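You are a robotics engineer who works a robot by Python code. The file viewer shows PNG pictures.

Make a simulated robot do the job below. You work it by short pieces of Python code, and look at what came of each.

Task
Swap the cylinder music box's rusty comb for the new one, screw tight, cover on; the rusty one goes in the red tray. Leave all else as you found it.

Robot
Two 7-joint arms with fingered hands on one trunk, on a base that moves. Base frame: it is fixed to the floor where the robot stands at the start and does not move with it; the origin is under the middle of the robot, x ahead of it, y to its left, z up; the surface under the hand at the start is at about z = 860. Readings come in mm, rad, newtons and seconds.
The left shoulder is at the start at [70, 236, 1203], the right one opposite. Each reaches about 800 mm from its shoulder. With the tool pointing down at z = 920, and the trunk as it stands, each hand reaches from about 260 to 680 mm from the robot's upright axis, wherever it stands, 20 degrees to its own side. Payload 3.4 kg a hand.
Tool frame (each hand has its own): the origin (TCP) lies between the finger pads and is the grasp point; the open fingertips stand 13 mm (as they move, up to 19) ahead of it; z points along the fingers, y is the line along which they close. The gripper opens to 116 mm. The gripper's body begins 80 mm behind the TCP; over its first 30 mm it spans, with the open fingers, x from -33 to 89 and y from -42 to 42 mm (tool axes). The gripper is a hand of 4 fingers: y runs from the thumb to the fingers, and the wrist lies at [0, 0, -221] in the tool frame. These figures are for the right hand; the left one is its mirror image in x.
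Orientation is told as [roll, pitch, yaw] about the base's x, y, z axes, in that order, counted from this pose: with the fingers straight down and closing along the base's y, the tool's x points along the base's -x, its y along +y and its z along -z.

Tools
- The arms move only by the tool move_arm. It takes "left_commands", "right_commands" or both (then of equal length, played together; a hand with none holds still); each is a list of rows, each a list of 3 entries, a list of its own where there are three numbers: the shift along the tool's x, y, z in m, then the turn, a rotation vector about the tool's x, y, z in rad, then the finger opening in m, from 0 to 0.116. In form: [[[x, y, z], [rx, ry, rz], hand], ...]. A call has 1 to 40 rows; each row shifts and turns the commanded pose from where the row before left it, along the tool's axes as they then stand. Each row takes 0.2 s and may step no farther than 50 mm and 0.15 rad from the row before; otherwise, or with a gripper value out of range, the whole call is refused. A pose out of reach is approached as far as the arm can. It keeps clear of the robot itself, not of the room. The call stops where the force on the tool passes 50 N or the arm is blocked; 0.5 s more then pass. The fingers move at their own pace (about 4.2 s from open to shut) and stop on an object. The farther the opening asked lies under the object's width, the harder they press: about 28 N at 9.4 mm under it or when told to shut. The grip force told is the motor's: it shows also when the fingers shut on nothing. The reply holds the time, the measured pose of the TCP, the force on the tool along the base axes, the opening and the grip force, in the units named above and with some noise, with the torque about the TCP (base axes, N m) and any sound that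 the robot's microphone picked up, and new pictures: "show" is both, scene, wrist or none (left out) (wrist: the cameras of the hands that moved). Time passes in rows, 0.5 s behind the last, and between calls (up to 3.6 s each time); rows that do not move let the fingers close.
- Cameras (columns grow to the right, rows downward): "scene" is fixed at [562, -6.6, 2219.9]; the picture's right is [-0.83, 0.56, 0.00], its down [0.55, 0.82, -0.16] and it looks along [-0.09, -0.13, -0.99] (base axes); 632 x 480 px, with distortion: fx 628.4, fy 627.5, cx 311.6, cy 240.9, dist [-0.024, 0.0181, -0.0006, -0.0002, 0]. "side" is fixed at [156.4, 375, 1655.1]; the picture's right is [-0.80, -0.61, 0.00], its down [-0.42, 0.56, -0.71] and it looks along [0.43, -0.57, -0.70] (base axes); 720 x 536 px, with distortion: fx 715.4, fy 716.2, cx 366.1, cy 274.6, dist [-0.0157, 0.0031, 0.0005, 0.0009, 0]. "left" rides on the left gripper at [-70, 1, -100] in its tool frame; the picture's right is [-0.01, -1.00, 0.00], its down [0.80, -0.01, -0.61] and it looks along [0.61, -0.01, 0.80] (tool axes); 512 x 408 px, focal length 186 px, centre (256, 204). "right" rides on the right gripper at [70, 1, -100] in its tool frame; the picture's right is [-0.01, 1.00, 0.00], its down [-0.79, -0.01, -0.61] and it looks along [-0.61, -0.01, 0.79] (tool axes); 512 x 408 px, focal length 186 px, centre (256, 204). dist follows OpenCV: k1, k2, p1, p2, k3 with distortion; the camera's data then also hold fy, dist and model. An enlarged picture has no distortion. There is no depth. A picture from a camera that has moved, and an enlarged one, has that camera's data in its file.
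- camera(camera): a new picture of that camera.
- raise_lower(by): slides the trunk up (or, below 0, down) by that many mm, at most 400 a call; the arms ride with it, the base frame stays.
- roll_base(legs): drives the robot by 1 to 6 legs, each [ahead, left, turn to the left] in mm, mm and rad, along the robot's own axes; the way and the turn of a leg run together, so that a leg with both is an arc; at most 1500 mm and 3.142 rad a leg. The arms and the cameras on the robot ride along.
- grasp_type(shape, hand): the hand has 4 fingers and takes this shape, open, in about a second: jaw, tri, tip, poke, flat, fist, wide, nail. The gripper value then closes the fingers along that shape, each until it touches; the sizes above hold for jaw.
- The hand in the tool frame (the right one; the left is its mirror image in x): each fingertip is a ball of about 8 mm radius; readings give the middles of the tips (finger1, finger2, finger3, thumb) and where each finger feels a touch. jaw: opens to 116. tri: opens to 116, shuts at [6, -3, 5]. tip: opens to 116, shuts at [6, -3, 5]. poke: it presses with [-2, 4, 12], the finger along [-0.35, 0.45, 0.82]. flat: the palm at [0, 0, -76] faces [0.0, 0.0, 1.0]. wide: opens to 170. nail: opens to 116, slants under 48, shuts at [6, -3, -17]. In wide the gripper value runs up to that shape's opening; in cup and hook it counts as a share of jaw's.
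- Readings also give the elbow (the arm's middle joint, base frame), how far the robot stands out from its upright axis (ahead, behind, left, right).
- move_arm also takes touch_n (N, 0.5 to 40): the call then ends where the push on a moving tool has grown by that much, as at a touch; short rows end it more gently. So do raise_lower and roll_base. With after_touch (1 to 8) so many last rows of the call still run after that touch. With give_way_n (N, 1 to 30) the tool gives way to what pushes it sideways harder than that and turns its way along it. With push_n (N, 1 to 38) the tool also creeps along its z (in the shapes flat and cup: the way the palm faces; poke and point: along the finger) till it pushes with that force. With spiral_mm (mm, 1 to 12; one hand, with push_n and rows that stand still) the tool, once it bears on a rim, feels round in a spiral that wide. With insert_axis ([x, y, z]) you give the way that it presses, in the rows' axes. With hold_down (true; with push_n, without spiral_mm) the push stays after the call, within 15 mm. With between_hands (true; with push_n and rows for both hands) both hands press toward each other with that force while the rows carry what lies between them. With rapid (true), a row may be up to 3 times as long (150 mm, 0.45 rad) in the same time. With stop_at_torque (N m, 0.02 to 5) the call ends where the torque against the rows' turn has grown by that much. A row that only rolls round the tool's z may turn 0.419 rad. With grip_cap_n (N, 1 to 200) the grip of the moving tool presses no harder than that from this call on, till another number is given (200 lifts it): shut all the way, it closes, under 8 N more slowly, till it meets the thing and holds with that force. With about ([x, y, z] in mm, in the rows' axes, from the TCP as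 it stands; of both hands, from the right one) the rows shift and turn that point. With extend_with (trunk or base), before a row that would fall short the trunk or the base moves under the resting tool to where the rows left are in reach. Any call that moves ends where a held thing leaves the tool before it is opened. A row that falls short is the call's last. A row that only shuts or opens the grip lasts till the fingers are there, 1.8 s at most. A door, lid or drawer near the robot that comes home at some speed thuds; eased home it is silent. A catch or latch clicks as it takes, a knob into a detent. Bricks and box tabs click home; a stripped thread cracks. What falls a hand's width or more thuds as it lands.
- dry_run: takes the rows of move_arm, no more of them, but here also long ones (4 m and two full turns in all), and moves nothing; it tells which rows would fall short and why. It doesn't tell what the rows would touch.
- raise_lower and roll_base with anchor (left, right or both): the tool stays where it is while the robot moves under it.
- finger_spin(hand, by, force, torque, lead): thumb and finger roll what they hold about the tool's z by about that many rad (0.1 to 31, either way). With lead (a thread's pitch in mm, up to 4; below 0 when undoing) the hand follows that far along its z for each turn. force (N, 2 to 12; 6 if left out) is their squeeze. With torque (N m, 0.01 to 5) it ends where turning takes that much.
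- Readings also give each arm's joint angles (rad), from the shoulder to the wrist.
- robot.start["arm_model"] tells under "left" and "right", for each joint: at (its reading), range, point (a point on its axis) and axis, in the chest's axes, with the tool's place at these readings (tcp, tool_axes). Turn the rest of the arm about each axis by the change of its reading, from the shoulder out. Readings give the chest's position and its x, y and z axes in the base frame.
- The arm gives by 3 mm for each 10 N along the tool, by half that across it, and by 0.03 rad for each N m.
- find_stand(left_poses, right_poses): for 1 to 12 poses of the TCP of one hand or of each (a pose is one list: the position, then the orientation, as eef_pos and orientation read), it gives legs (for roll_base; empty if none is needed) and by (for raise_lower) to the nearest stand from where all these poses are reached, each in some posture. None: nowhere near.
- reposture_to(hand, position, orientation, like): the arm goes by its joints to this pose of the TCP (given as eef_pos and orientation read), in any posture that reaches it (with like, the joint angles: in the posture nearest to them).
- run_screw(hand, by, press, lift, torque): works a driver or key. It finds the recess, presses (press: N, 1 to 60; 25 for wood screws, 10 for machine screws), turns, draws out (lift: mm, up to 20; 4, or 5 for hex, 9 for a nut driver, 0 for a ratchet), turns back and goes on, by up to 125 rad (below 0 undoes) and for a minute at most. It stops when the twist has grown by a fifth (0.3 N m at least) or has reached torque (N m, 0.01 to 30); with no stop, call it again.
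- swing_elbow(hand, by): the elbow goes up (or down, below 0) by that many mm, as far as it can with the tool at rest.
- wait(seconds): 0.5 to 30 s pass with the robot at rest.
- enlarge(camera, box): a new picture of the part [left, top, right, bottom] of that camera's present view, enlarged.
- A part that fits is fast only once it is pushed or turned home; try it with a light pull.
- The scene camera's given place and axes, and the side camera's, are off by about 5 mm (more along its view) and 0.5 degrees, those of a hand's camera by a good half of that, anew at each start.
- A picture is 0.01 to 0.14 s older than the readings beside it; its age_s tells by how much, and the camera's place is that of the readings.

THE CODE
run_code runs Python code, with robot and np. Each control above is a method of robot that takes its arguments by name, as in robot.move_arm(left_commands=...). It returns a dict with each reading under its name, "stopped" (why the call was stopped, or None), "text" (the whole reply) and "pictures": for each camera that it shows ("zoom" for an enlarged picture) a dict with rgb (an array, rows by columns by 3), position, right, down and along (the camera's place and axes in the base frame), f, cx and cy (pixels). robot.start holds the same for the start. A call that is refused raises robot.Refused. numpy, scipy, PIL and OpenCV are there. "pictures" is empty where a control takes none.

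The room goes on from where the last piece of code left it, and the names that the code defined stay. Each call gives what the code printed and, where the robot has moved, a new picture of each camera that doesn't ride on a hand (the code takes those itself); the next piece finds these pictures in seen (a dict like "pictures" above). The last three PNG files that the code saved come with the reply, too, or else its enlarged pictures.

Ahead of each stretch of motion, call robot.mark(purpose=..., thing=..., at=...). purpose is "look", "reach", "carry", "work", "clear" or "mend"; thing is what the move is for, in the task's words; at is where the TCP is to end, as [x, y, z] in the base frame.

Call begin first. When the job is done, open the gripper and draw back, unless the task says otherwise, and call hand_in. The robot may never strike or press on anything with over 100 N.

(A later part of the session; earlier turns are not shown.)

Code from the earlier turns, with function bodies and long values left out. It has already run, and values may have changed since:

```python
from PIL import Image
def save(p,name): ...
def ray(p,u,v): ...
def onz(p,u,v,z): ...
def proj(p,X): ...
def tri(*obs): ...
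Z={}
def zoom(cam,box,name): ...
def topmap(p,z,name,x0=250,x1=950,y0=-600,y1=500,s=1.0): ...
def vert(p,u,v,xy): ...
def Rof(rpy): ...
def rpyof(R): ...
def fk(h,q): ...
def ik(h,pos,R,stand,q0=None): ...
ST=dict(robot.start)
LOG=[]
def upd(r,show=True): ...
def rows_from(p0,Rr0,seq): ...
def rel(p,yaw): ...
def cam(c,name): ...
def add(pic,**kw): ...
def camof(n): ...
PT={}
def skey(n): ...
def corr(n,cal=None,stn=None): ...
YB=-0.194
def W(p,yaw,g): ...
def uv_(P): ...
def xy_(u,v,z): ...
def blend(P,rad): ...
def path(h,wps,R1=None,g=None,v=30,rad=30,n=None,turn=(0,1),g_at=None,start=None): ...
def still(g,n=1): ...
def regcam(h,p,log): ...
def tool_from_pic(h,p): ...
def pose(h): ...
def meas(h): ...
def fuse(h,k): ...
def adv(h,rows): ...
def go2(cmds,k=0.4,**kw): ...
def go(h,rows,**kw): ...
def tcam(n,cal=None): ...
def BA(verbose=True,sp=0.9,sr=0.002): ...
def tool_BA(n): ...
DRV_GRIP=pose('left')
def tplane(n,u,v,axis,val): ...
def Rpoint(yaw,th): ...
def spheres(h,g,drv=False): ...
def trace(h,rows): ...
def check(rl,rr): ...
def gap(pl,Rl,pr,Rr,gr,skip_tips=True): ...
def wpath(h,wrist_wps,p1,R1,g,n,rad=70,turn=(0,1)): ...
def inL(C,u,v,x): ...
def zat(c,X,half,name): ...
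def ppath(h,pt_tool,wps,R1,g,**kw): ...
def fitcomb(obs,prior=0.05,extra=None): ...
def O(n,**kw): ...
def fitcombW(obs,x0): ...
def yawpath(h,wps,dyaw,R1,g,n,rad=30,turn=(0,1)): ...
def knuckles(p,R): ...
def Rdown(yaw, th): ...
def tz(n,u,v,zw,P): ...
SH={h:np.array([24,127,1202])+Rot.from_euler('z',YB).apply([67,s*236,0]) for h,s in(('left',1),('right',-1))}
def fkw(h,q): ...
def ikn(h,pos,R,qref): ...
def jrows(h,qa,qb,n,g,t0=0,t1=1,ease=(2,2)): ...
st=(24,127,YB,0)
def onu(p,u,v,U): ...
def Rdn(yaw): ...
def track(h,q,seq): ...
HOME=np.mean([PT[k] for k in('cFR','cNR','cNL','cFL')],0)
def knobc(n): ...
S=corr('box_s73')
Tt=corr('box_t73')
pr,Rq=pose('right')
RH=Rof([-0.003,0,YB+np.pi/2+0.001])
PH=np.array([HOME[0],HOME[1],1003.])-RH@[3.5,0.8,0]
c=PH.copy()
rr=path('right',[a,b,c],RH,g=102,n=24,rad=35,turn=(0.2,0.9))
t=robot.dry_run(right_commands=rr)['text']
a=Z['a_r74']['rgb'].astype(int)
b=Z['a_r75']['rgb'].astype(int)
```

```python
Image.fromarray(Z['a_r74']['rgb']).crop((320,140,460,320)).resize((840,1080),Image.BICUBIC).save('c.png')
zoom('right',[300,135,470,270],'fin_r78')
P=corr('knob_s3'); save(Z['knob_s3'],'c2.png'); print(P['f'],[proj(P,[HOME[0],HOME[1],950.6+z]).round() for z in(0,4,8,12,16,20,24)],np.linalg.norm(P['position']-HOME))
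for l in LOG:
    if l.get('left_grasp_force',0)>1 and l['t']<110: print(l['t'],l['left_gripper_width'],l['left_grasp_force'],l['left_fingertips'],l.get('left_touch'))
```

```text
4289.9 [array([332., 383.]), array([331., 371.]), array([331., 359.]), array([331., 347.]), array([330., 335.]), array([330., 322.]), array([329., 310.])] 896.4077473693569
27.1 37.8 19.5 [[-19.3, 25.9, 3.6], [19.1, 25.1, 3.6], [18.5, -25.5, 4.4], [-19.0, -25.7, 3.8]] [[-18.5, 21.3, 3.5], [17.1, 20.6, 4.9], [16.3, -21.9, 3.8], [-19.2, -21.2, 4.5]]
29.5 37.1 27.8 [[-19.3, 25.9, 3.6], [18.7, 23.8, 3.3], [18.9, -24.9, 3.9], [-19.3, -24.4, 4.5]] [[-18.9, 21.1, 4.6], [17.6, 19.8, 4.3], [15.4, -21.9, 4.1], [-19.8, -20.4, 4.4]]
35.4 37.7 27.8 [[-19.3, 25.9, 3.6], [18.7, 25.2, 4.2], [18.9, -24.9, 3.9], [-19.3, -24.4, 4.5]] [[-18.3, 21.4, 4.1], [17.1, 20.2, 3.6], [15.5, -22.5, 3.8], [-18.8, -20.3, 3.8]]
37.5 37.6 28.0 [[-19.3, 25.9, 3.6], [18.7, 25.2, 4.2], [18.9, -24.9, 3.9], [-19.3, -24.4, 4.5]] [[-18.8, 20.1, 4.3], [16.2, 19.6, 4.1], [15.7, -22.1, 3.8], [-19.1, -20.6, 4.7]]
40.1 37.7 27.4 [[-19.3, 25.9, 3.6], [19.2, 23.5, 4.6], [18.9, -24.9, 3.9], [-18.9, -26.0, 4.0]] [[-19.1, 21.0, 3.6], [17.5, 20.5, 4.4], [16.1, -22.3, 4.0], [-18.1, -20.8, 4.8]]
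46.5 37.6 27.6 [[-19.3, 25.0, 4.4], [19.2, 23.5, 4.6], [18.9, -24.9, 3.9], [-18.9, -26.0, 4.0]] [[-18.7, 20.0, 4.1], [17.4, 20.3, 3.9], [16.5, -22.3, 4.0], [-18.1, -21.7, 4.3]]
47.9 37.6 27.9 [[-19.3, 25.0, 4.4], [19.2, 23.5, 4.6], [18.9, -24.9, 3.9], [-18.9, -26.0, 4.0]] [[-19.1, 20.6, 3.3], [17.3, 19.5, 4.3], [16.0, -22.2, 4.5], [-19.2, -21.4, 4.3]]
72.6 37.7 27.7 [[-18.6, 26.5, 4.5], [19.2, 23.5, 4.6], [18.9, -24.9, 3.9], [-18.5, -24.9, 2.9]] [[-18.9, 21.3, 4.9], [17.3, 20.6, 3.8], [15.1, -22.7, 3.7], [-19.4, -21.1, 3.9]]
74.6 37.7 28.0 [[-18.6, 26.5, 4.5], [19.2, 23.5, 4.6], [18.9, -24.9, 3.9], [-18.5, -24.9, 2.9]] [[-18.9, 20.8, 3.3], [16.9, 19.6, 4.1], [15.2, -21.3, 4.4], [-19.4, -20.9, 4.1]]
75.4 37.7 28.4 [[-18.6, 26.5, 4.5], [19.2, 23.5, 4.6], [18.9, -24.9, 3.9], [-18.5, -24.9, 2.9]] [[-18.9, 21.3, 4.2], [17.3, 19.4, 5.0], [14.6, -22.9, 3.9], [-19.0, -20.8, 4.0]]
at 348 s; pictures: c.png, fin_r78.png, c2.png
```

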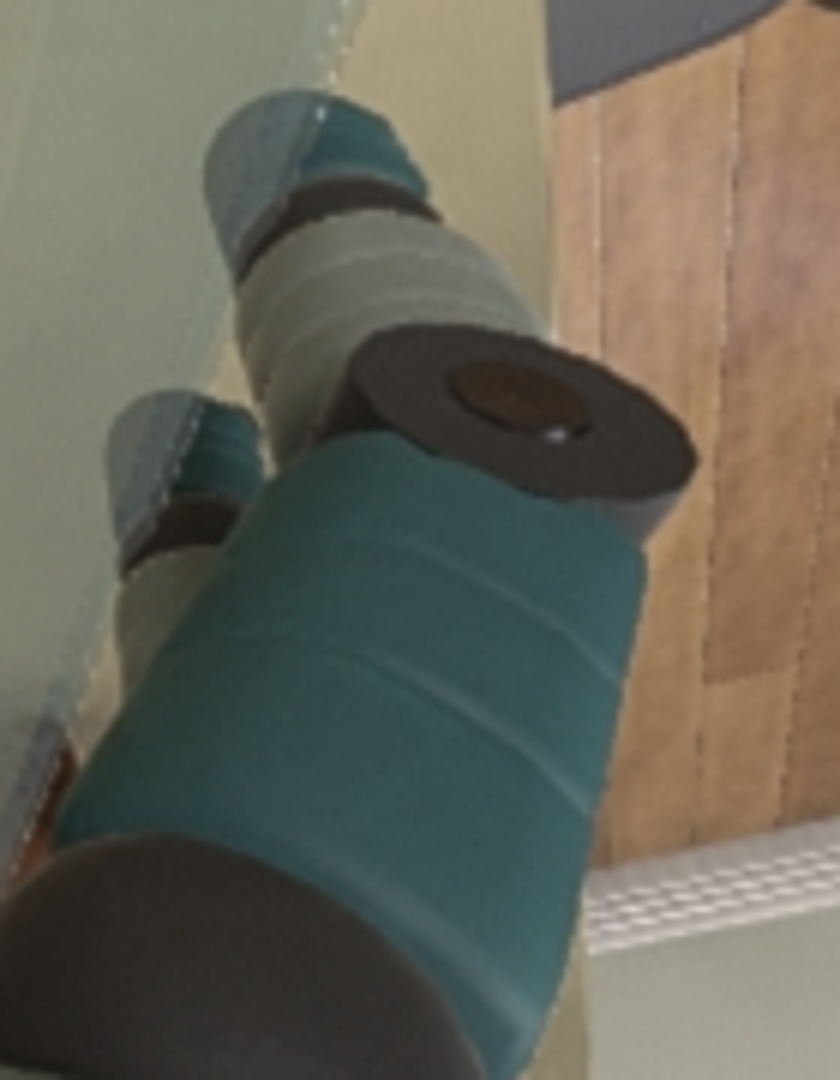

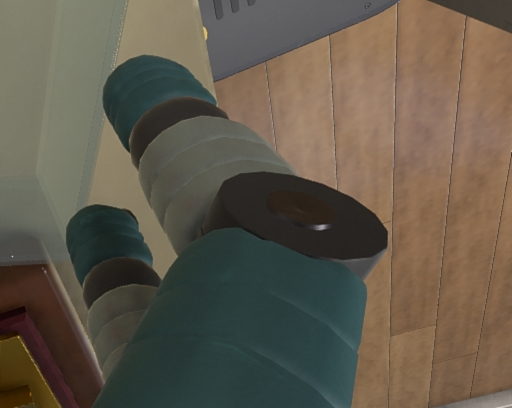

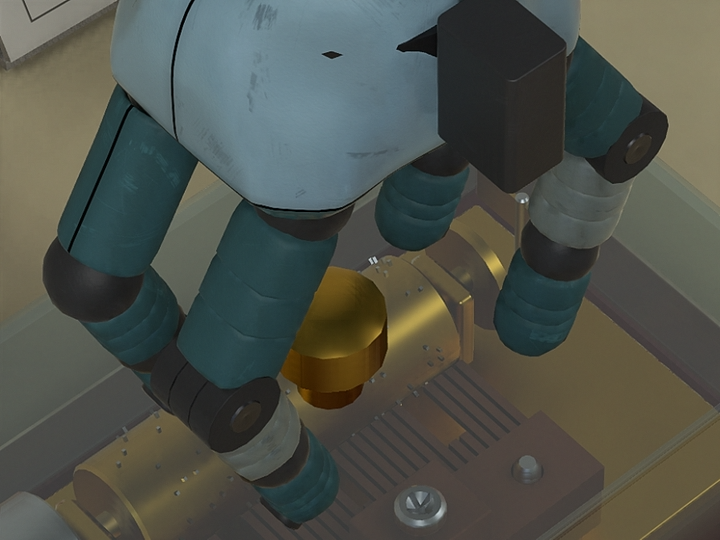

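```python
print('117: knuckle',tplane('a_r74',406.2,206.5,0,30.5),'joint',tplane('a_r74',376.3,185,0,19),'tip',tplane('a_r74',370,170,0,19))
print('117 far: joint',tplane('a_r74',320+197/6-.5,140+575/6-.5,0,-19),'tip',tplane('a_r74',320+183/6-.5,140+462/6-.5,0,-19))
print('101: knuckle',tplane('fin_r78',301,208,0,30.5),'joint',tplane('fin_r78',186,148,0,19),'tip',tplane('fin_r78',150,100,0,19))
print('101 far: joint',tplane('fin_r78',124,296,0,-19),'tip',tplane('fin_r78',103,240,0,-19))
S=corr('cov_s74'); p74=np.array([409.2,-286.8,905.3]); R74=Rof([-0.005,-0.001,0.888])
for nm,uv,y in(('knuckle',(355,305),65),('joint',(357,375),67),('tip',(354,418),70)):
    o,d=ray(S,*uv); o=R74.T@(o-p74); d=R74.T@d; print(nm,o+d*(y-o[1])/d[1])
Rr_=corr('a_r77'); S=corr('cov_s78')
Cn=[onz(S,*a,920) for a in((67,168),(189,406),(670,283),(524,76))]; print([uv_(c).round(1) for c in Cn])
Cr=[onz(Rr_,a[0]/2-.25,a[1]/2-.25,920) for a in((461,450),(370,40))]; print([uv_(c).round(1) for c in Cr])
print('knob',uv_(onz(corr('knob_r78'),281,198,943.7)), 'table edge',uv_(onz(S,719,330,860)),uv_(onz(S,470,539,860)))
```

```text
117: knuckle [ 30.5   53.41 -50.07] joint [ 19.    64.46 -17.68] tip [19.   69.31 -1.11]
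117 far: joint [-19.    64.26 -16.81] tip [-19.    70.06   1.38]
101: knuckle [ 30.5   52.23 -48.59] joint [ 19.    57.57 -16.53] tip [19.   58.69  1.65]
101 far: joint [-19.    57.88 -14.77] tip [-19.    59.54   3.7 ]
knuckle [-23.96  65.   -54.69]
joint [-18.24  67.   -18.01]
tip [-17.33  70.     2.65]
[array([ 526.2, -132.4,  920. ]), array([420.3, -83.9, 920. ]), array([ 343.9, -253.7,  920. ]), array([ 443.4, -298.9,  920. ])]
[array([ 527.8, -135.1,  920. ]), array([ 452.7, -303.1,  920. ])]
knob [ 437.08 -194.13  943.7 ] table edge [ 339.19 -301.14  860.  ] [ 341.61 -153.91  860.  ]
at 348 s; pictures: none, as the robot has not moved
```

```python
for l in LOG[3:10]: print(l['t'],uv_(np.array(l['right_eef_pos'])).round(),l['right_orientation'],l['right_fingertips'],l['right_gripper_width'],l['right_torque'])
print(LOG[7]['text'][-500:])
print([k for k in Z][:30])
save(Z['cov_t4'],'c.png')
ks=[k for k in Z if k.endswith('_r4') or k.endswith('_r5')]; print(ks)
if ks: save(Z[ks[0]],'c2.png')
if 'hand_s39' in Z: save(Z['hand_s39'],'c3.png')
```

```text
9.6 [500.  53. 973.] [-0.001, -0.001, 2.945] [[19.1, 31.4, 4.8], [-18.2, 31.2, 4.6], [-19.8, -31.3, 4.9], [18.8, -31.3, 4.6]] 45.3 [0.02, 0.02, 0.01]
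10.8 [488.  53. 974.] [-0.001, -0.002, 2.954] [[19.2, 22.8, 3.7], [-18.9, 23.5, 3.2], [-18.9, -23.3, 4.5], [18.7, -24.3, 4.3]] 32.7 [0.01, -0.04, -0.02]
12.7 [487.  54. 972.] [-0.002, -0.005, 2.957] [[19.0, 16.4, 3.7], [-18.4, 5.5, -0.1], [-18.4, -5.3, 0.0], [18.9, -17.6, 3.8]] 19.0 [0.03, 0.02, -0.01]
15.3 [ 489.   53. 1058.] [0.001, 0.001, 2.956] [[19.1, 17.0, 3.8], [-18.6, 5.6, 0.6], [-20.1, -5.1, 1.0], [18.9, -17.6, 3.8]] 17.7 [0.03, 0.02, -0.01]
19.1 [ 414. -215. 1007.] [-0.001, -0.003, 2.954] [[18.2, 6.6, 2.0], [-18.7, 8.1, 1.9], [-18.8, -7.7, 1.4], [18.8, -10.9, 3.3]] 11.9 [-0.02, -0.01, 0.03]
23.0 [ 414. -215. 1007.] [0.001, -0.003, 2.953] [[19.4, 13.8, 4.2], [-18.8, 13.4, 4.0], [-19.5, -13.5, 3.7], [18.9, -13.6, 4.7]] 11.1 [0.0, -0.02, 0.01]
25.4 [ 414. -215. 1007.] [0.001, -0.003, 2.953] [[19.4, 13.8, 4.2], [-18.8, 13.4, 4.0], [-19.5, -13.5, 3.7], [18.9, -13.6, 4.7]] 11.1 [-0.01, 0.0, 0.01]
 joint 4 at its end (1 is at the shoulder); short by 12.0 mm and 0.0 rad)
right joints allow a turn about the tool's z of: [3.84, -2.094]
trunk travel left (down, up): [-710.0, 230.0]
robot x, y, heading: [160.3, 97.9, -0.195]
stands out: [622.0, 263.0, 446.0, 574.0]
chest position: [160.8, 97.9, 1203.9]
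chest axes: [[0.9813, -0.1925, -0.0022], [0.1925, 0.9813, 0.0007], [0.002, -0.0011, 1.0]]
stopped in row 16 (right hand): the held thing left the tool; the commanded pose is now the measured one
['drv_r0', 'box_s0', 'box_t0', 'box_l0', 'box_r0', 'comb_r0', 'comb_l0', 'box_s1', 'box_t1', 'drv_r1', 'stand_s0', 'stand_r0', 'bar_r0', 'tray_s0', 'tray_t0', 'tray_r0', 'boxc_l0', 'blk_l0', 'boxc_r0', 'card_r0', 'L1', 'R1', 'box_r1', 'comb_r1', 'blk_r1', 'stand_l1', 'comb_l1', 'blk_l1', 'comb_t1', 'blk_s1']
['knob_r4', 'cov_r4', 'knob_r5', 'cov_r5']
at 348 s; pictures: c.png, c2.png, c3.png
```

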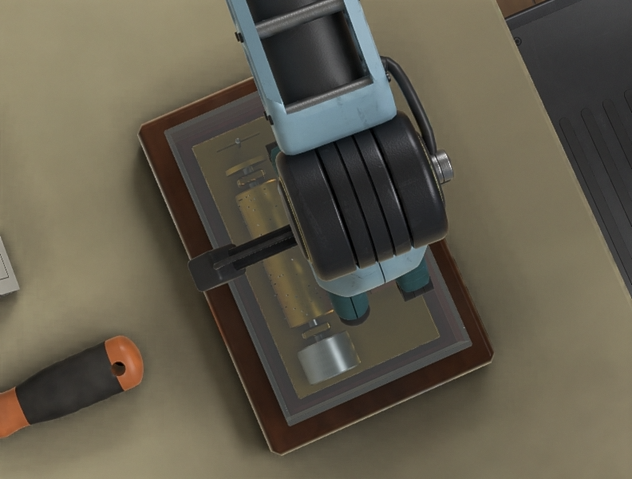

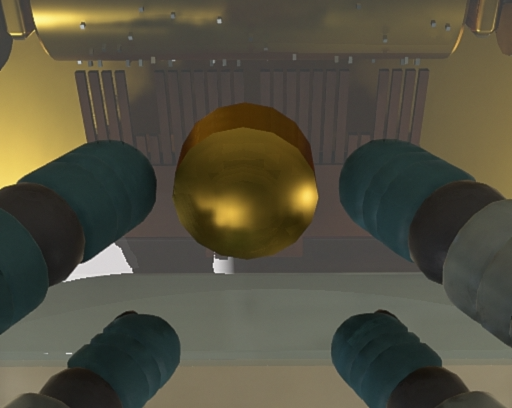

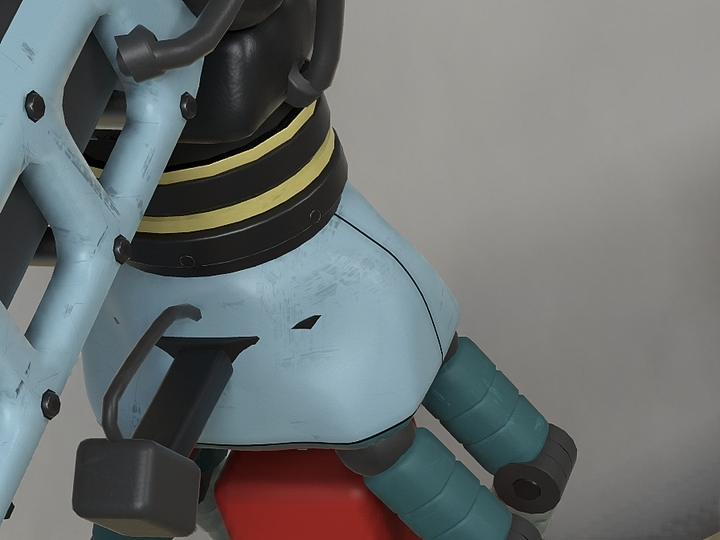

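```python
save(Z['knob_r5'],'c.png'); save(Z['cov_r5'],'c2.png')
print(tplane('knob_r4',246,193,2,-0.5), tplane('knob_r4',173,193,2,-0.5), tplane('knob_r4',318,193,2,-0.5))
print([k for k in Z if k[-2:] in('34','35','36','37','38')])
```

```text
[19.56 -0.68 -0.5 ] [ 19.64 -12.75  -0.5 ] [19.48 11.23 -0.5 ]
['sc_r34', 'sc_t34', 'sc2_r34', 'sc_r35', 'sc_t35', 'sc3_r35', 'sc3_r36', 'sc_t36', 'sc3_r37', 'sc_t37', 'sc2_r37', 'sc3_r38']
at 348 s; pictures: c.png, c2.png
```

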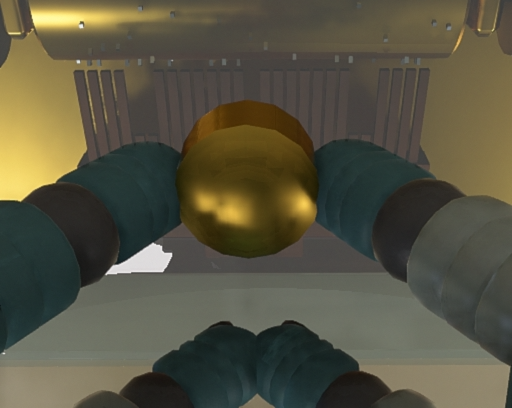

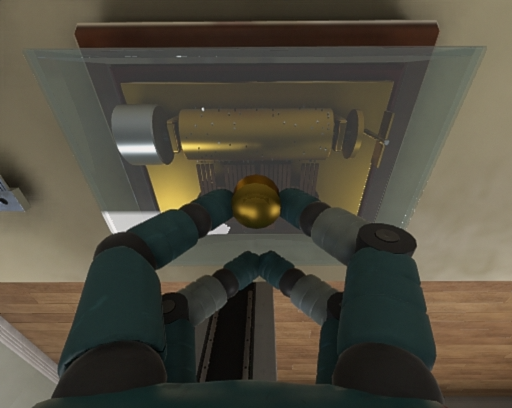

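```python
ks=[k for k in Z if k.split('_')[-1] in('r6','s6','t6','l6')]; print(ks)
for i,k in enumerate([k for k in ks if '_r' in k][:2]+[k for k in ks if '_s' in k][:1]): save(Z[k],'c%d.png'%i)
```

```text
['cov_r6', 'box_s6']
at 348 s; pictures: c0.png, c1.png
```

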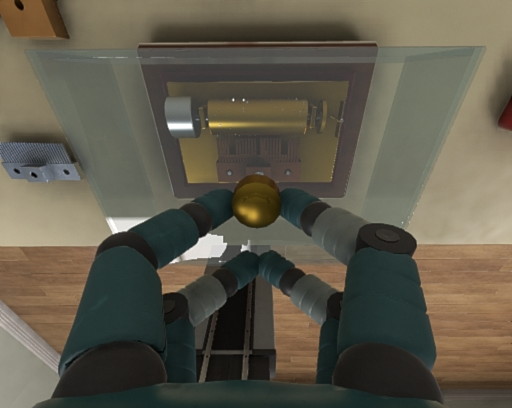

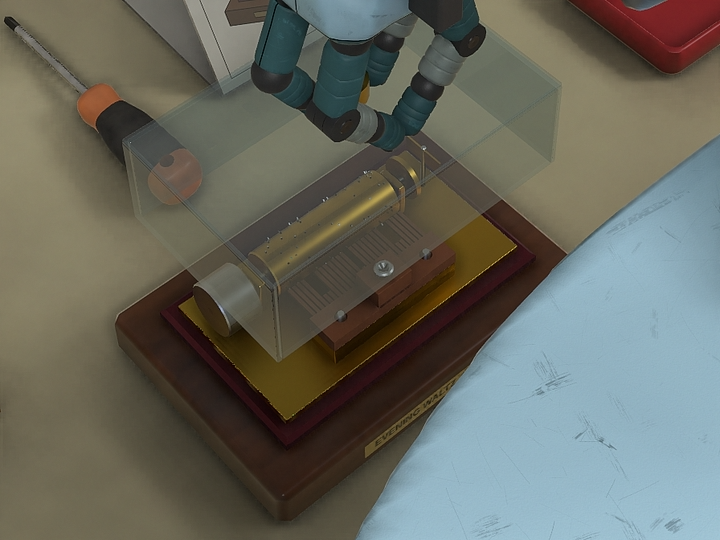

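```python
robot.mark(purpose='carry',thing='electric driver',at=[800.5,303.7,1019.5])
r=upd(robot.roll_base(legs=[[135,0,0]])); print(r['robot x, y, heading'],r['chest position'],r['left_joint angles'])
fuse('left',1.0); fuse('right',1.0)
b=r['robot x, y, heading']; dxy=np.array([b[0]-st[0],b[1]-st[1],0]); st=(b[0],b[1],-0.194+(b[2]+0.192),0); SH={k:v+dxy for k,v in SH.items()}
cam('left','a_l80'); zoom('left',[225,85,305,149],'bit_l80'); print(proj(corr('a_s59'),PT['sH']), proj(corr('a_t59'),PT['sH'])); zoom('side',[0,380,160,500],'bit_s80')
```

```text
t 349.9 stopped: None [] {'left_touch': [[-19.1, 21.7, 3.7], [17.4, 19.5, 5.0], [15.8, -20.9, 4.4], [-19.7, -19.5, 2.5]]}
  left [796.9, 302.4, 1118.0] [0.022, 0.007, -0.105] F [-0.9, 0.1, -3.0] T [0.04, 0.01, 0.0] w 37.4 g 27.7
  right [542.4, -312.8, 988.8] [-0.001, 0.001, 0.886] F [-0.1, -0.2, -1.1] T [-0.02, -0.01, 0.05] w 101.1 g 0.1
[158.8, 99.7, -0.197] [162.0, 99.1, 1201.3] [1.84, 0.661, -1.574, 0.958, -1.508, 1.834, -1.175]
  est left [ 796.53  301.97 1117.79] [  22.3    6.9 -105.6] resid [132.49 -27.69  -0.79] [-2.6  1.6 -1.1]
  est right [ 541.83 -312.8   987.74] [ -1.2   1.3 885.1] resid [131.88 -27.63  -2.17] [ 0.6  2.7 -2.1]
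[-37.4  450.95] [296.21 557.33]
at 350 s; pictures: scene, side, a_l80.png, bit_l80.png, bit_s80.png
```

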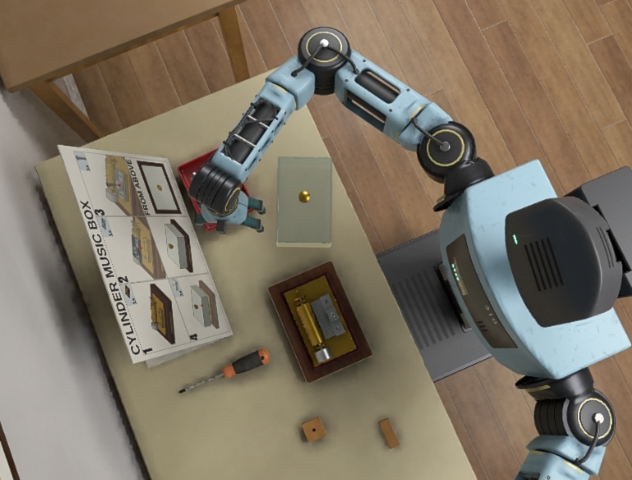

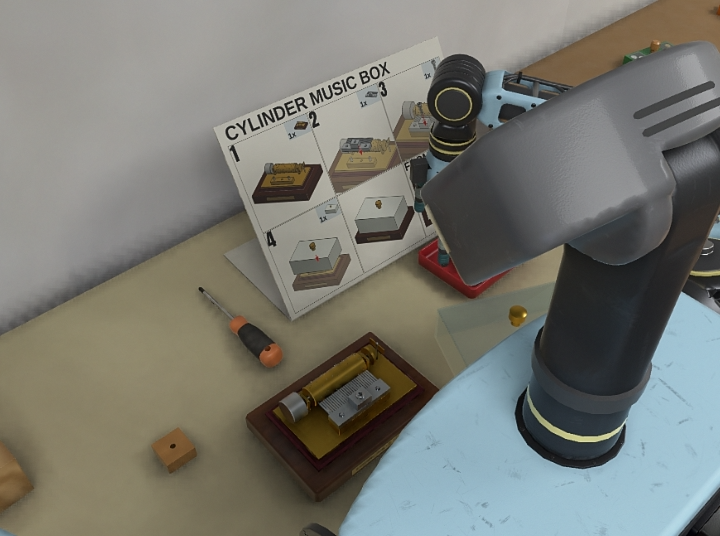

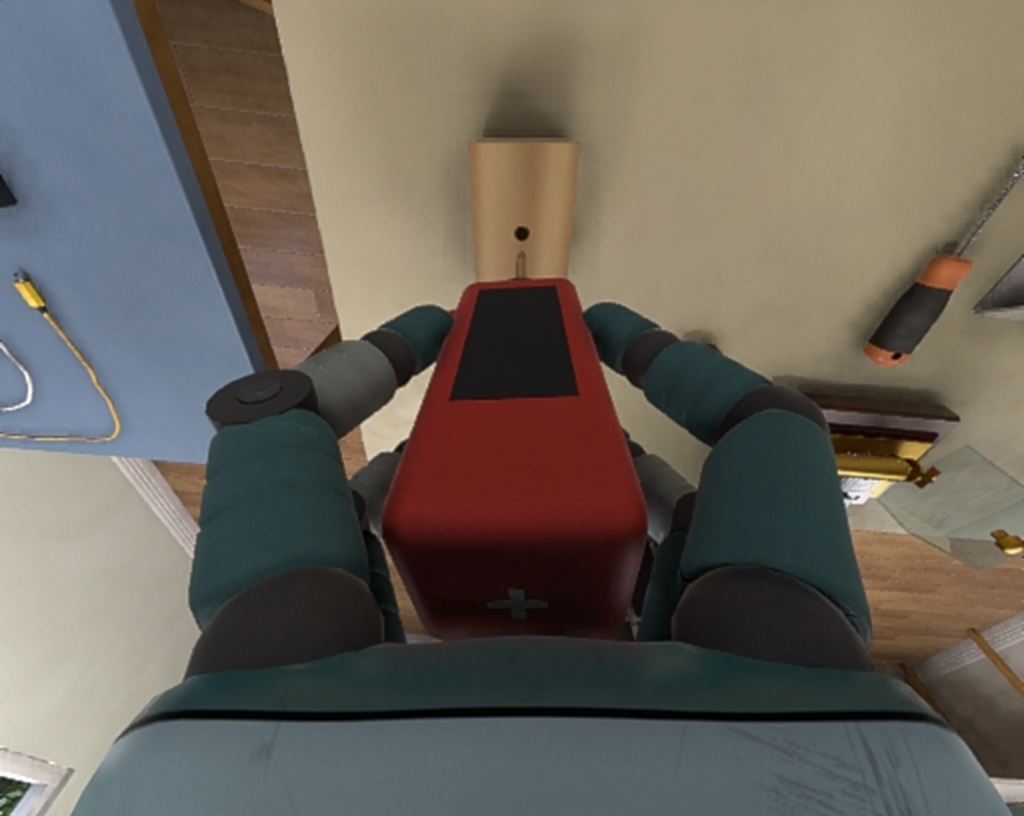

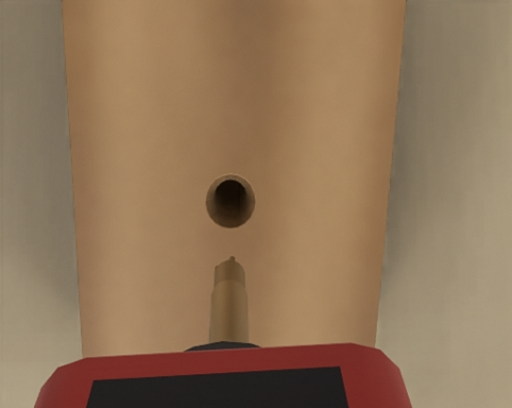

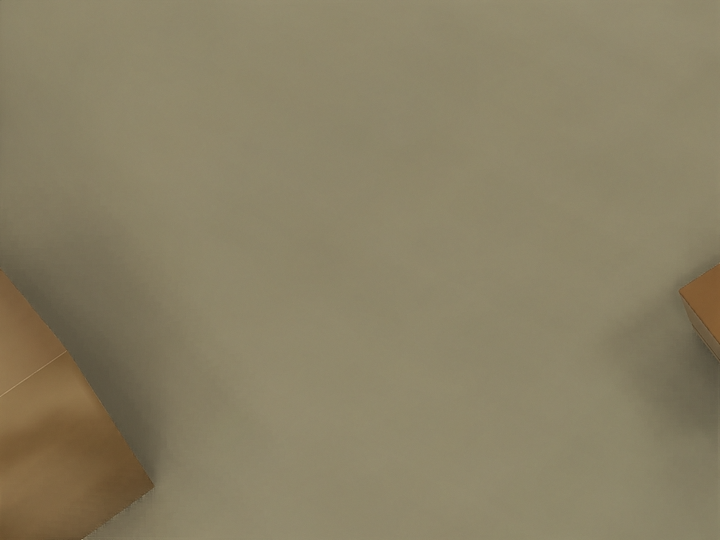

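```python
def bit_off(n,hole,tip,zs=930.8):
    pl,Rl=pose('left'); o,d=ray(tcam(n),*hole); o=pl+Rl@o; d=Rl@d; Hh=o+d*(zs-o[2])/d[2]
    Tt=tplane(n,*tip,2,156.4); T=pl+Rl@Tt; print('hole',Hh,'tip tool',Tt,'tip',T,'offset',Hh-T); return Hh,T,Tt
Hh,T,TIP2=bit_off('bit_l80',(230.5,201),(232,257))
print('shank at z=70',tplane('bit_l80',229,345,2,75), 'body bottom mid',tplane('a_l80',520/2,281/2,2,42),'top cross',tplane('a_l80',517/2,604/2,2,-68))
print(DRV_GRIP)
```

```text
hole [801.75 301.34 930.8 ] tip tool [ -2.5   -4.07 156.4 ] tip [797.88 301.24 961.32] offset [  3.87   0.1  -30.52]
shank at z=70 [-11.13  -1.79  75.  ] body bottom mid [-20.81  -0.4   42.  ] top cross [ -4.58   1.37 -68.  ]
(array([ 800.49,  303.71, 1019.51]), array([[-0.99,  0.1 ,  0.  ],
       [ 0.1 ,  0.99, -0.  ],
       [-0.  , -0.  , -1.  ]]))
at 350 s; pictures: none, as the robot has not moved
```

```python
pl,Rl=pose('left'); d=np.array([3.6,0.1,0]); Rt=Rof([0.023,0.007,-0.105])
zs=[2,6,11,16,21,26,31,36,41,46,51,56,61,66,71,76,81,86,90,93,95,96.5,98,99.5,101]
seq=[(pl+d*min(1,z/16)+[0,0,-z],Rt,0) for z in zs]
r=go('left',rows_from(pl,Rl,seq),touch_n=3.5); print(r.get('heard'))
cam('left','a_l81'); zat('right',PT['sH']+[0,0,20],30,'st_r81')
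```

```text
t 355.3 stopped: None [] {"left joints allow a turn about the tool's z of": [1.745, -4.014], 'left_touch': [[-19.1, 21.7, 4.2], [17.0, 18.8, 4.1], [14.8, -21.0, 5.0], [-19.4, -20.5, 3.1]]}
  left [796.4, 303.3, 1019.9] [0.022, 0.0, -0.104] F [1.4, -1.4, -1.5] T [-0.06, -0.07, 0.0] w 37.4 g 28.5
  right [539.3, -311.3, 989.5] [-0.003, -0.001, 0.886] F [-0.5, -1.2, 0.1] T [0.02, 0.01, 0.03] w 101.1 g 0.0
  est left [ 799.08  302.4  1018.  ] [  22.3    4.4 -105. ] resid [-2.61  0.82  3.04] [-2.4 -6.4 -0.1]
  tips [[-18.0, 25.9, 4.0], [19.2, 23.0, 4.7], [18.9, -24.9, 3.9], [-19.7, -25.0, 2.2]]
None
at 355 s; pictures: scene, side, a_l81.png, st_r81.png
```

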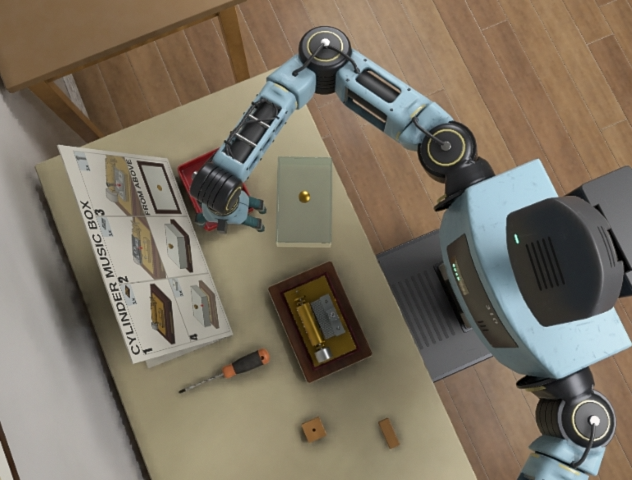

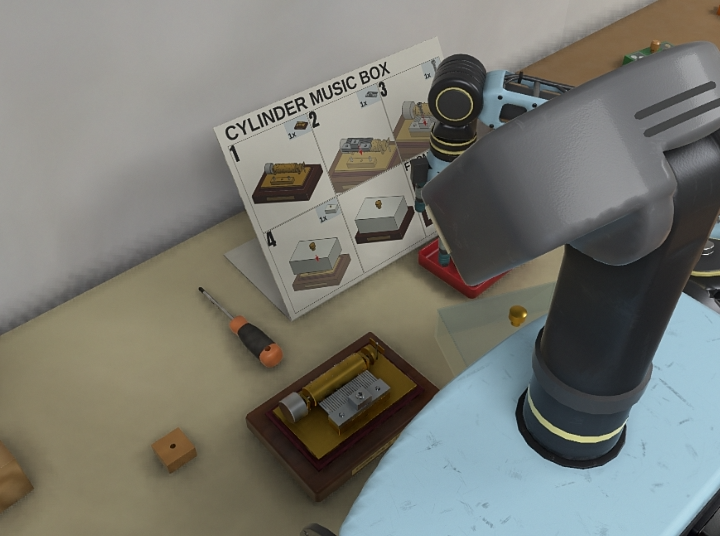

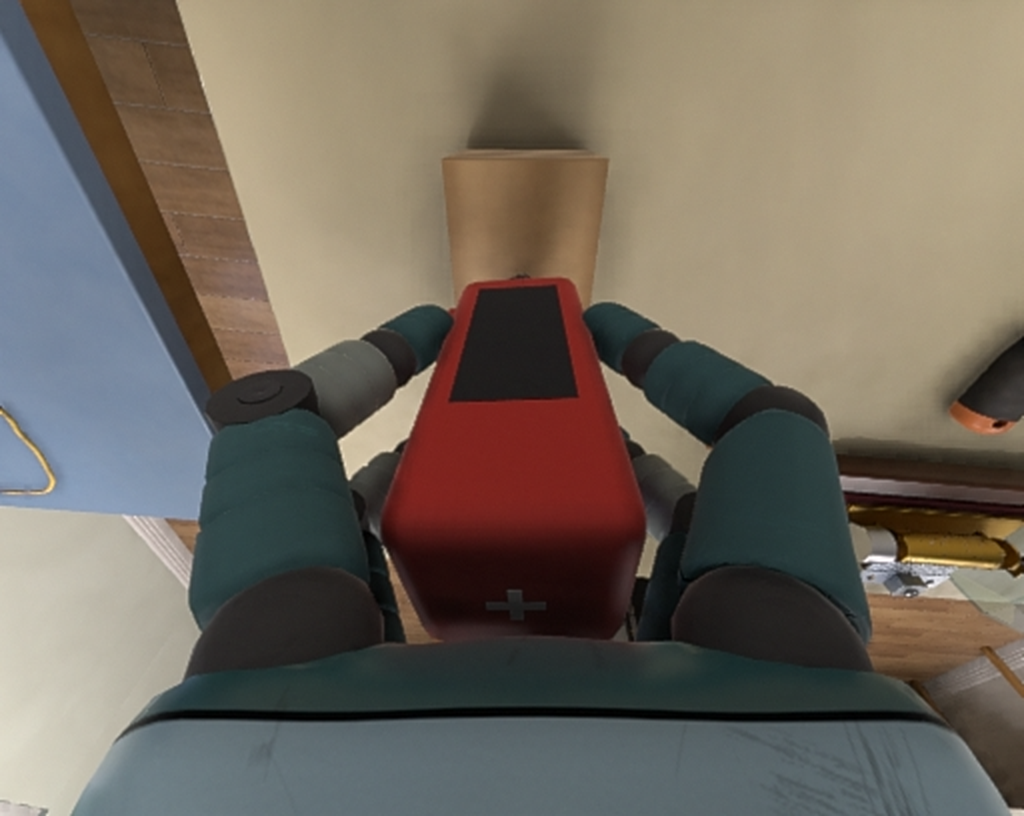

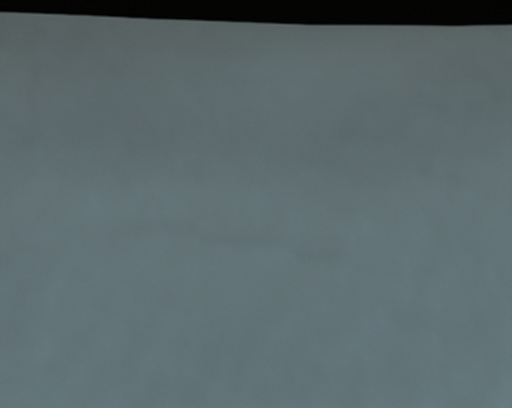

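```python
zoom('scene',[245,145,385,260],'cov_t82')
print(ST['left_joint angles'],ST['right_joint angles'],SH)
```

```text
[1.667, 0.735, -1.599, 1.086, -1.545, 1.641, -1.129] [1.269, 1.201, -1.183, 1.854, 1.489, -1.696, -2.028] {'left': array([ 270.04,  318.36, 1202.  ]), 'right': array([ 179.05, -144.79, 1202.  ])}
at 355 s; pictures: cov_t82.png
```

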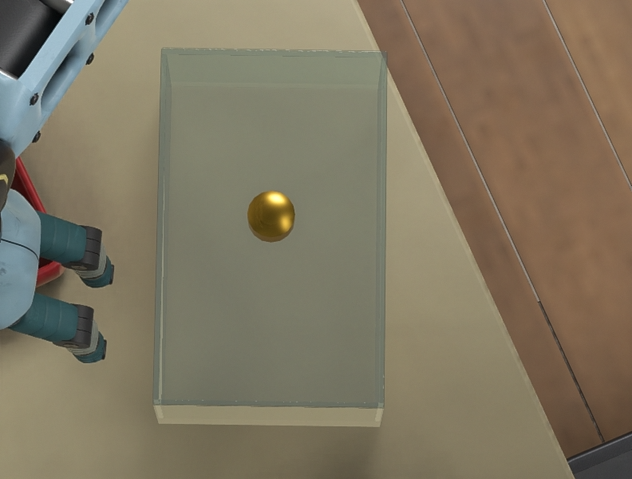

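```python
Tt=corr('cov_t82'); COV2=np.array([onz(Tt,*a,920) for a in((161,47),(386,52),(384,408),(153,403))]); print([uv_(c).round(1) for c in COV2])
C0=COV2.mean(0); e=COV2[2]-COV2[1]+COV2[3]-COV2[0]; A0=np.arctan2(e[1],e[0]); print(uv_(C0),A0,np.linalg.norm(e)/2,uv_(onz(Tt,271.5,215,944)))
TH=np.radians(37); G2=54; UP=np.array([0,0,1.])
def hands(C,A,half,dz=-20):
    a=np.array([np.cos(A),np.sin(A),0]); out={}
    for h,s in(('left',1),('right',-1)):
        z=-s*a*np.sin(TH)-UP*np.cos(TH); y=a*np.cos(TH)-s*UP*np.sin(TH); R=np.array([np.cross(y,z),y,z]).T
        out[h]=(C+s*a*half+UP*dz-R@np.array([0,s*(G2/2+8),4.5]),R)
    return out
Hp=hands(C0,A0,93.5+8+11)
pl,Rl=pose('left'); pr,Rq=pose('right'); n=32
aL=np.array([np.cos(A0),np.sin(A0),0])
rl=still(62,1)+path('left',[pl+[0,0,125],Hp['left'][0]+[0,0,85]+10*aL,Hp['left'][0]],Hp['left'][1],g=G2,n=n,rad=40,turn=(0.2,0.85),g_at=lambda s:62 if s<150 else G2)
rr=still(102,1+10)+path('right',[Hp['right'][0]+[0,0,75]-10*aL,Hp['right'][0]],Hp['right'][1],g=G2,n=n-10,rad=40,turn=(0,0.8))
def check2(rl,rr):
    for (pl,Rl,gl),(pr,Rr,gr) in zip(trace('left',rl),trace('right',rr)):
        A=spheres('left',gl);B=spheres('right',gr); a=A[:,:3]@Rl.T+pl; b=B[:,:3]@Rr.T+pr
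        d=np.linalg.norm(a[:,None]-b[None],axis=2)-A[:,3][:,None]-B[:,3][None]; i=np.argmin(a[:,2]-A[:,3]); j=np.argmin(b[:,2]-B[:,3])
        print('L',uv_(pl).round(),'lowL',uv_(a[i]-[0,0,A[i,3]]).round(),'lowR',uv_(b[j]-[0,0,B[j,3]]).round(),'gap',d.min().round(),'w',np.linalg.norm(pl-221*Rl[:,2]-SH['left']).round(),np.linalg.norm(pr-221*Rr[:,2]-SH['right']).round())
check2(rl,rr)
print(track('left',np.array(ST['left_joint angles']),trace('left',rl))[::8].round(2)); print(track('right',np.array(ST['right_joint angles']),trace('right',rr))[::4].round(2))
print(robot.dry_run(left_commands=rl,right_commands=rr)['text'][:300], max(np.linalg.norm(x[1]) for x in rl+rr))
```

```text
[array([ 451.1, -303.2,  920. ]), array([ 345.1, -255. ,  920. ]), array([420.7, -84.2, 920. ]), array([ 526.9, -132.4,  920. ])]
[ 435.98 -193.71  920.  ] 0.959595860454944 186.83967254512098 [ 435.86 -193.12  944.  ]
L [ 726.  451. 1018.] lowL [ 748.  414. 1003.] lowR [ 549. -158.  974.] gap 521.0 w 531.0 400.0
L [ 726.  451. 1023.] lowL [ 748.  414. 1008.] lowR [ 549. -158.  974.] gap 521.0 w 532.0 400.0
L [ 726.  451. 1036.] lowL [ 748.  414. 1021.] lowR [ 549. -158.  974.] gap 520.0 w 533.0 400.0
L [ 726.  451. 1059.] lowL [ 748.  414. 1044.] lowR [ 549. -158.  974.] gap 519.0 w 536.0 400.0
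L [ 726.  451. 1087.] lowL [ 748.  414. 1072.] lowR [ 549. -158.  974.] gap 520.0 w 540.0 400.0
L [ 725.  449. 1114.] lowL [ 748.  412. 1099.] lowR [ 549. -158.  974.] gap 520.0 w 546.0 400.0
L [ 717.  432. 1132.] lowL [ 740.  395. 1117.] lowR [ 549. -158.  974.] gap 503.0 w 540.0 400.0
L [ 706.  407. 1132.] lowL [ 728.  374. 1117.] lowR [ 549. -158.  974.] gap 479.0 w 527.0 400.0
L [ 695.  382. 1127.] lowL [ 717.  349. 1112.] lowR [ 549. -158.  974.] gap 452.0 w 514.0 400.0
L [ 684.  357. 1121.] lowL [ 705.  324. 1106.] lowR [ 549. -158.  974.] gap 427.0 w 502.0 400.0
L [ 673.  333. 1115.] lowL [ 689.  369. 1100.] lowR [ 549. -158.  974.] gap 401.0 w 491.0 400.0
L [ 662.  308. 1109.] lowL [ 679.  344. 1093.] lowR [ 568. -170.  974.] gap 378.0 w 481.0 398.0
L [ 651.  284. 1103.] lowL [ 669.  319. 1086.] lowR [ 605. -239.  974.] gap 358.0 w 473.0 393.0
L [ 639.  259. 1097.] lowL [ 659.  293. 1078.] lowR [ 593. -244.  974.] gap 342.0 w 465.0 385.0
L [ 628.  235. 1091.] lowL [ 649.  267. 1071.] lowR [ 578. -251.  974.] gap 330.0 w 458.0 378.0
L [ 617.  210. 1085.] lowL [ 639.  241. 1063.] lowR [ 562. -257.  973.] gap 321.0 w 452.0 373.0
L [ 606.  186. 1079.] lowL [ 629.  215. 1055.] lowR [ 545. -263.  972.] gap 313.0 w 446.0 368.0
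L [ 595.  161. 1073.] lowL [ 619.  189. 1048.] lowR [ 527. -269.  970.] gap 296.0 w 442.0 364.0
L [ 584.  136. 1068.] lowL [ 609.  162. 1040.] lowR [ 508. -274.  968.] gap 278.0 w 439.0 361.0
L [ 573.  112. 1062.] lowL [ 598.  136. 1033.] lowR [ 490. -278.  967.] gap 262.0 w 437.0 357.0
L [ 562.   87. 1056.] lowL [ 588.  110. 1026.] lowR [ 472. -281.  965.] gap 246.0 w 437.0 352.0
L [ 551.   63. 1050.] lowL [ 577.   83. 1019.] lowR [ 454. -283.  964.] gap 230.0 w 437.0 348.0
L [ 540.   38. 1044.] lowL [ 567.   57. 1012.] lowR [ 437. -285.  964.] gap 216.0 w 439.0 343.0
L [ 529.   14. 1038.] lowL [ 556.   31. 1005.] lowR [ 421. -286.  964.] gap 202.0 w 442.0 338.0
L [ 518.  -11. 1032.] lowL [545.   5. 999.] lowR [ 406. -288.  962.] gap 189.0 w 447.0 334.0
L [ 507.  -35. 1026.] lowL [534. -20. 992.] lowR [ 391. -290.  958.] gap 173.0 w 453.0 331.0
L [ 496.  -60. 1020.] lowL [523. -45. 986.] lowR [ 379. -293.  951.] gap 156.0 w 460.0 330.0
L [ 485.  -83. 1010.] lowL [478. -53. 976.] lowR [ 372. -294.  939.] gap 134.0 w 468.0 330.0
L [ 477. -102.  992.] lowL [469. -71. 958.] lowR [ 371. -293.  925.] gap 113.0 w 476.0 331.0
L [ 473. -110.  966.] lowL [466. -79. 932.] lowR [ 372. -291.  911.] gap 103.0 w 482.0 333.0
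L [ 472. -112.  943.] lowL [465. -81. 909.] lowR [ 373. -290.  900.] gap 98.0 w 487.0 335.0
L [ 472. -113.  929.] lowL [464. -83. 895.] lowR [ 373. -289.  893.] gap 95.0 w 490.0 336.0
L [ 471. -114.  925.] lowL [464. -83. 891.] lowR [ 373. -289.  891.] gap 95.0 w 491.0 337.0
[[ 1.66  0.72 -1.6   1.06 -1.54  1.64 -1.14]
 [ 1.84  0.66 -1.54  1.19 -1.46  1.85 -0.93]
 [ 1.67  0.57 -1.43  1.6  -1.28  1.57 -0.63]
 [ 1.46  0.22 -1.42  1.6  -1.3   1.19 -0.65]
 [ 1.29 -0.11 -1.6   1.34 -1.46  0.96 -0.65]]
[[ 1.26  1.19 -1.19  1.83  1.49 -1.69 -2.04]
 [ 1.26  1.19 -1.19  1.83  1.49 -1.69 -2.04]
 [ 1.26  1.19 -1.19  1.83  1.49 -1.69 -2.04]
 [ 1.26  1.22 -1.19  1.86  1.5  -1.69 -2.03]
 [ 1.21  1.47 -1.17  1.97  1.7  -1.58 -1.85]
 [ 1.18  1.8  -1.25  2.04  2.01 -1.35 -1.61]
 [ 1.21  2.13 -1.43  2.12  2.26 -1.18 -1.49]
 [ 1.21  2.23 -1.61  2.13  2.29 -1.08 -1.58]
 [ 1.2   2.17 -1.71  2.11  2.27 -0.98 -1.62]]
every row is in reach
left fingertips at the last pose, as now bent (base frame): [[466.0, -197.0, 905.0], [434.0, -177.0, 907.0], [412.0, -209.0, 936.0], [444.0, -230.0, 937.0]]
right fingertips at the last pose, as now bent (base frame): [[352.0, -293.0, 957.0], [383.0, -315.0, 957.0], [329.0, -39 0.1577523528971732
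at 355 s; pictures: scene, side
```

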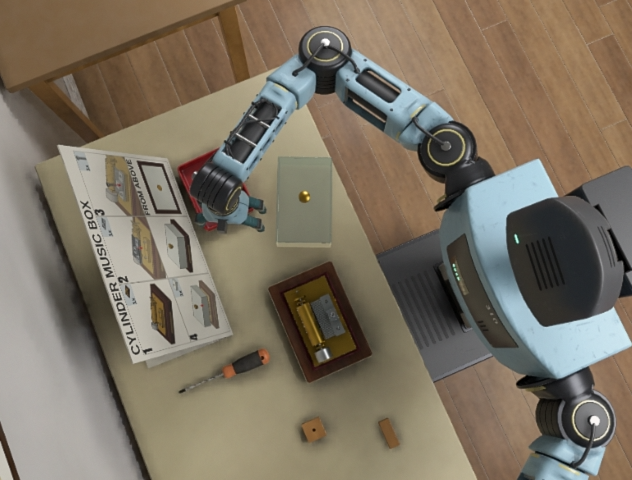

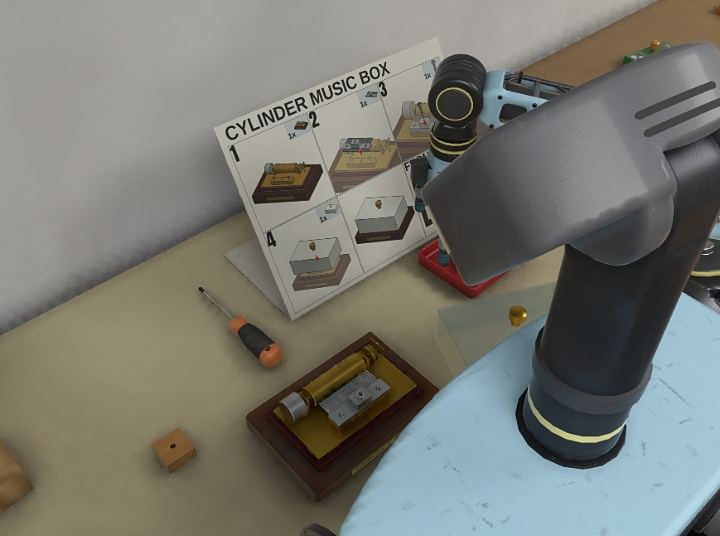

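```python
robot.mark(purpose='clear',thing='electric driver',at=[float(x) for x in pl+[0,0,115]])
r=go('left',still(68,1)); print(r.get('heard'))
cam('left','a_l83')
```

```text
t 356.5 stopped: None [] {"left joints allow a turn about the tool's z of": [1.745, -4.014], 'right_mean force': [0.2, 0.09, 0.04], 'left_mean force': [0.44, -0.39, 0.25]}
  left [796.5, 303.0, 1019.4] [0.023, 0.003, -0.104] F [-0.5, -0.5, -0.1] T [-0.01, -0.01, -0.04] w 67.8 g 0.1
  right [539.0, -311.3, 989.6] [-0.005, -0.001, 0.886] F [-0.7, -1.0, 0.7] T [-0.03, -0.01, 0.0] w 101.1 g 0.0
  est left [ 798.39  302.42 1018.35] [  22.4    4.2 -104.8] resid [-1.73  0.06  0.88] [ 0.3 -0.3  0.5]
  tips [[-19.3, 42.4, 5.0], [18.6, 42.3, 4.5], [19.1, -41.9, 5.2], [-19.3, -42.5, 5.8]]
None
at 357 s; pictures: scene, side, a_l83.png
```

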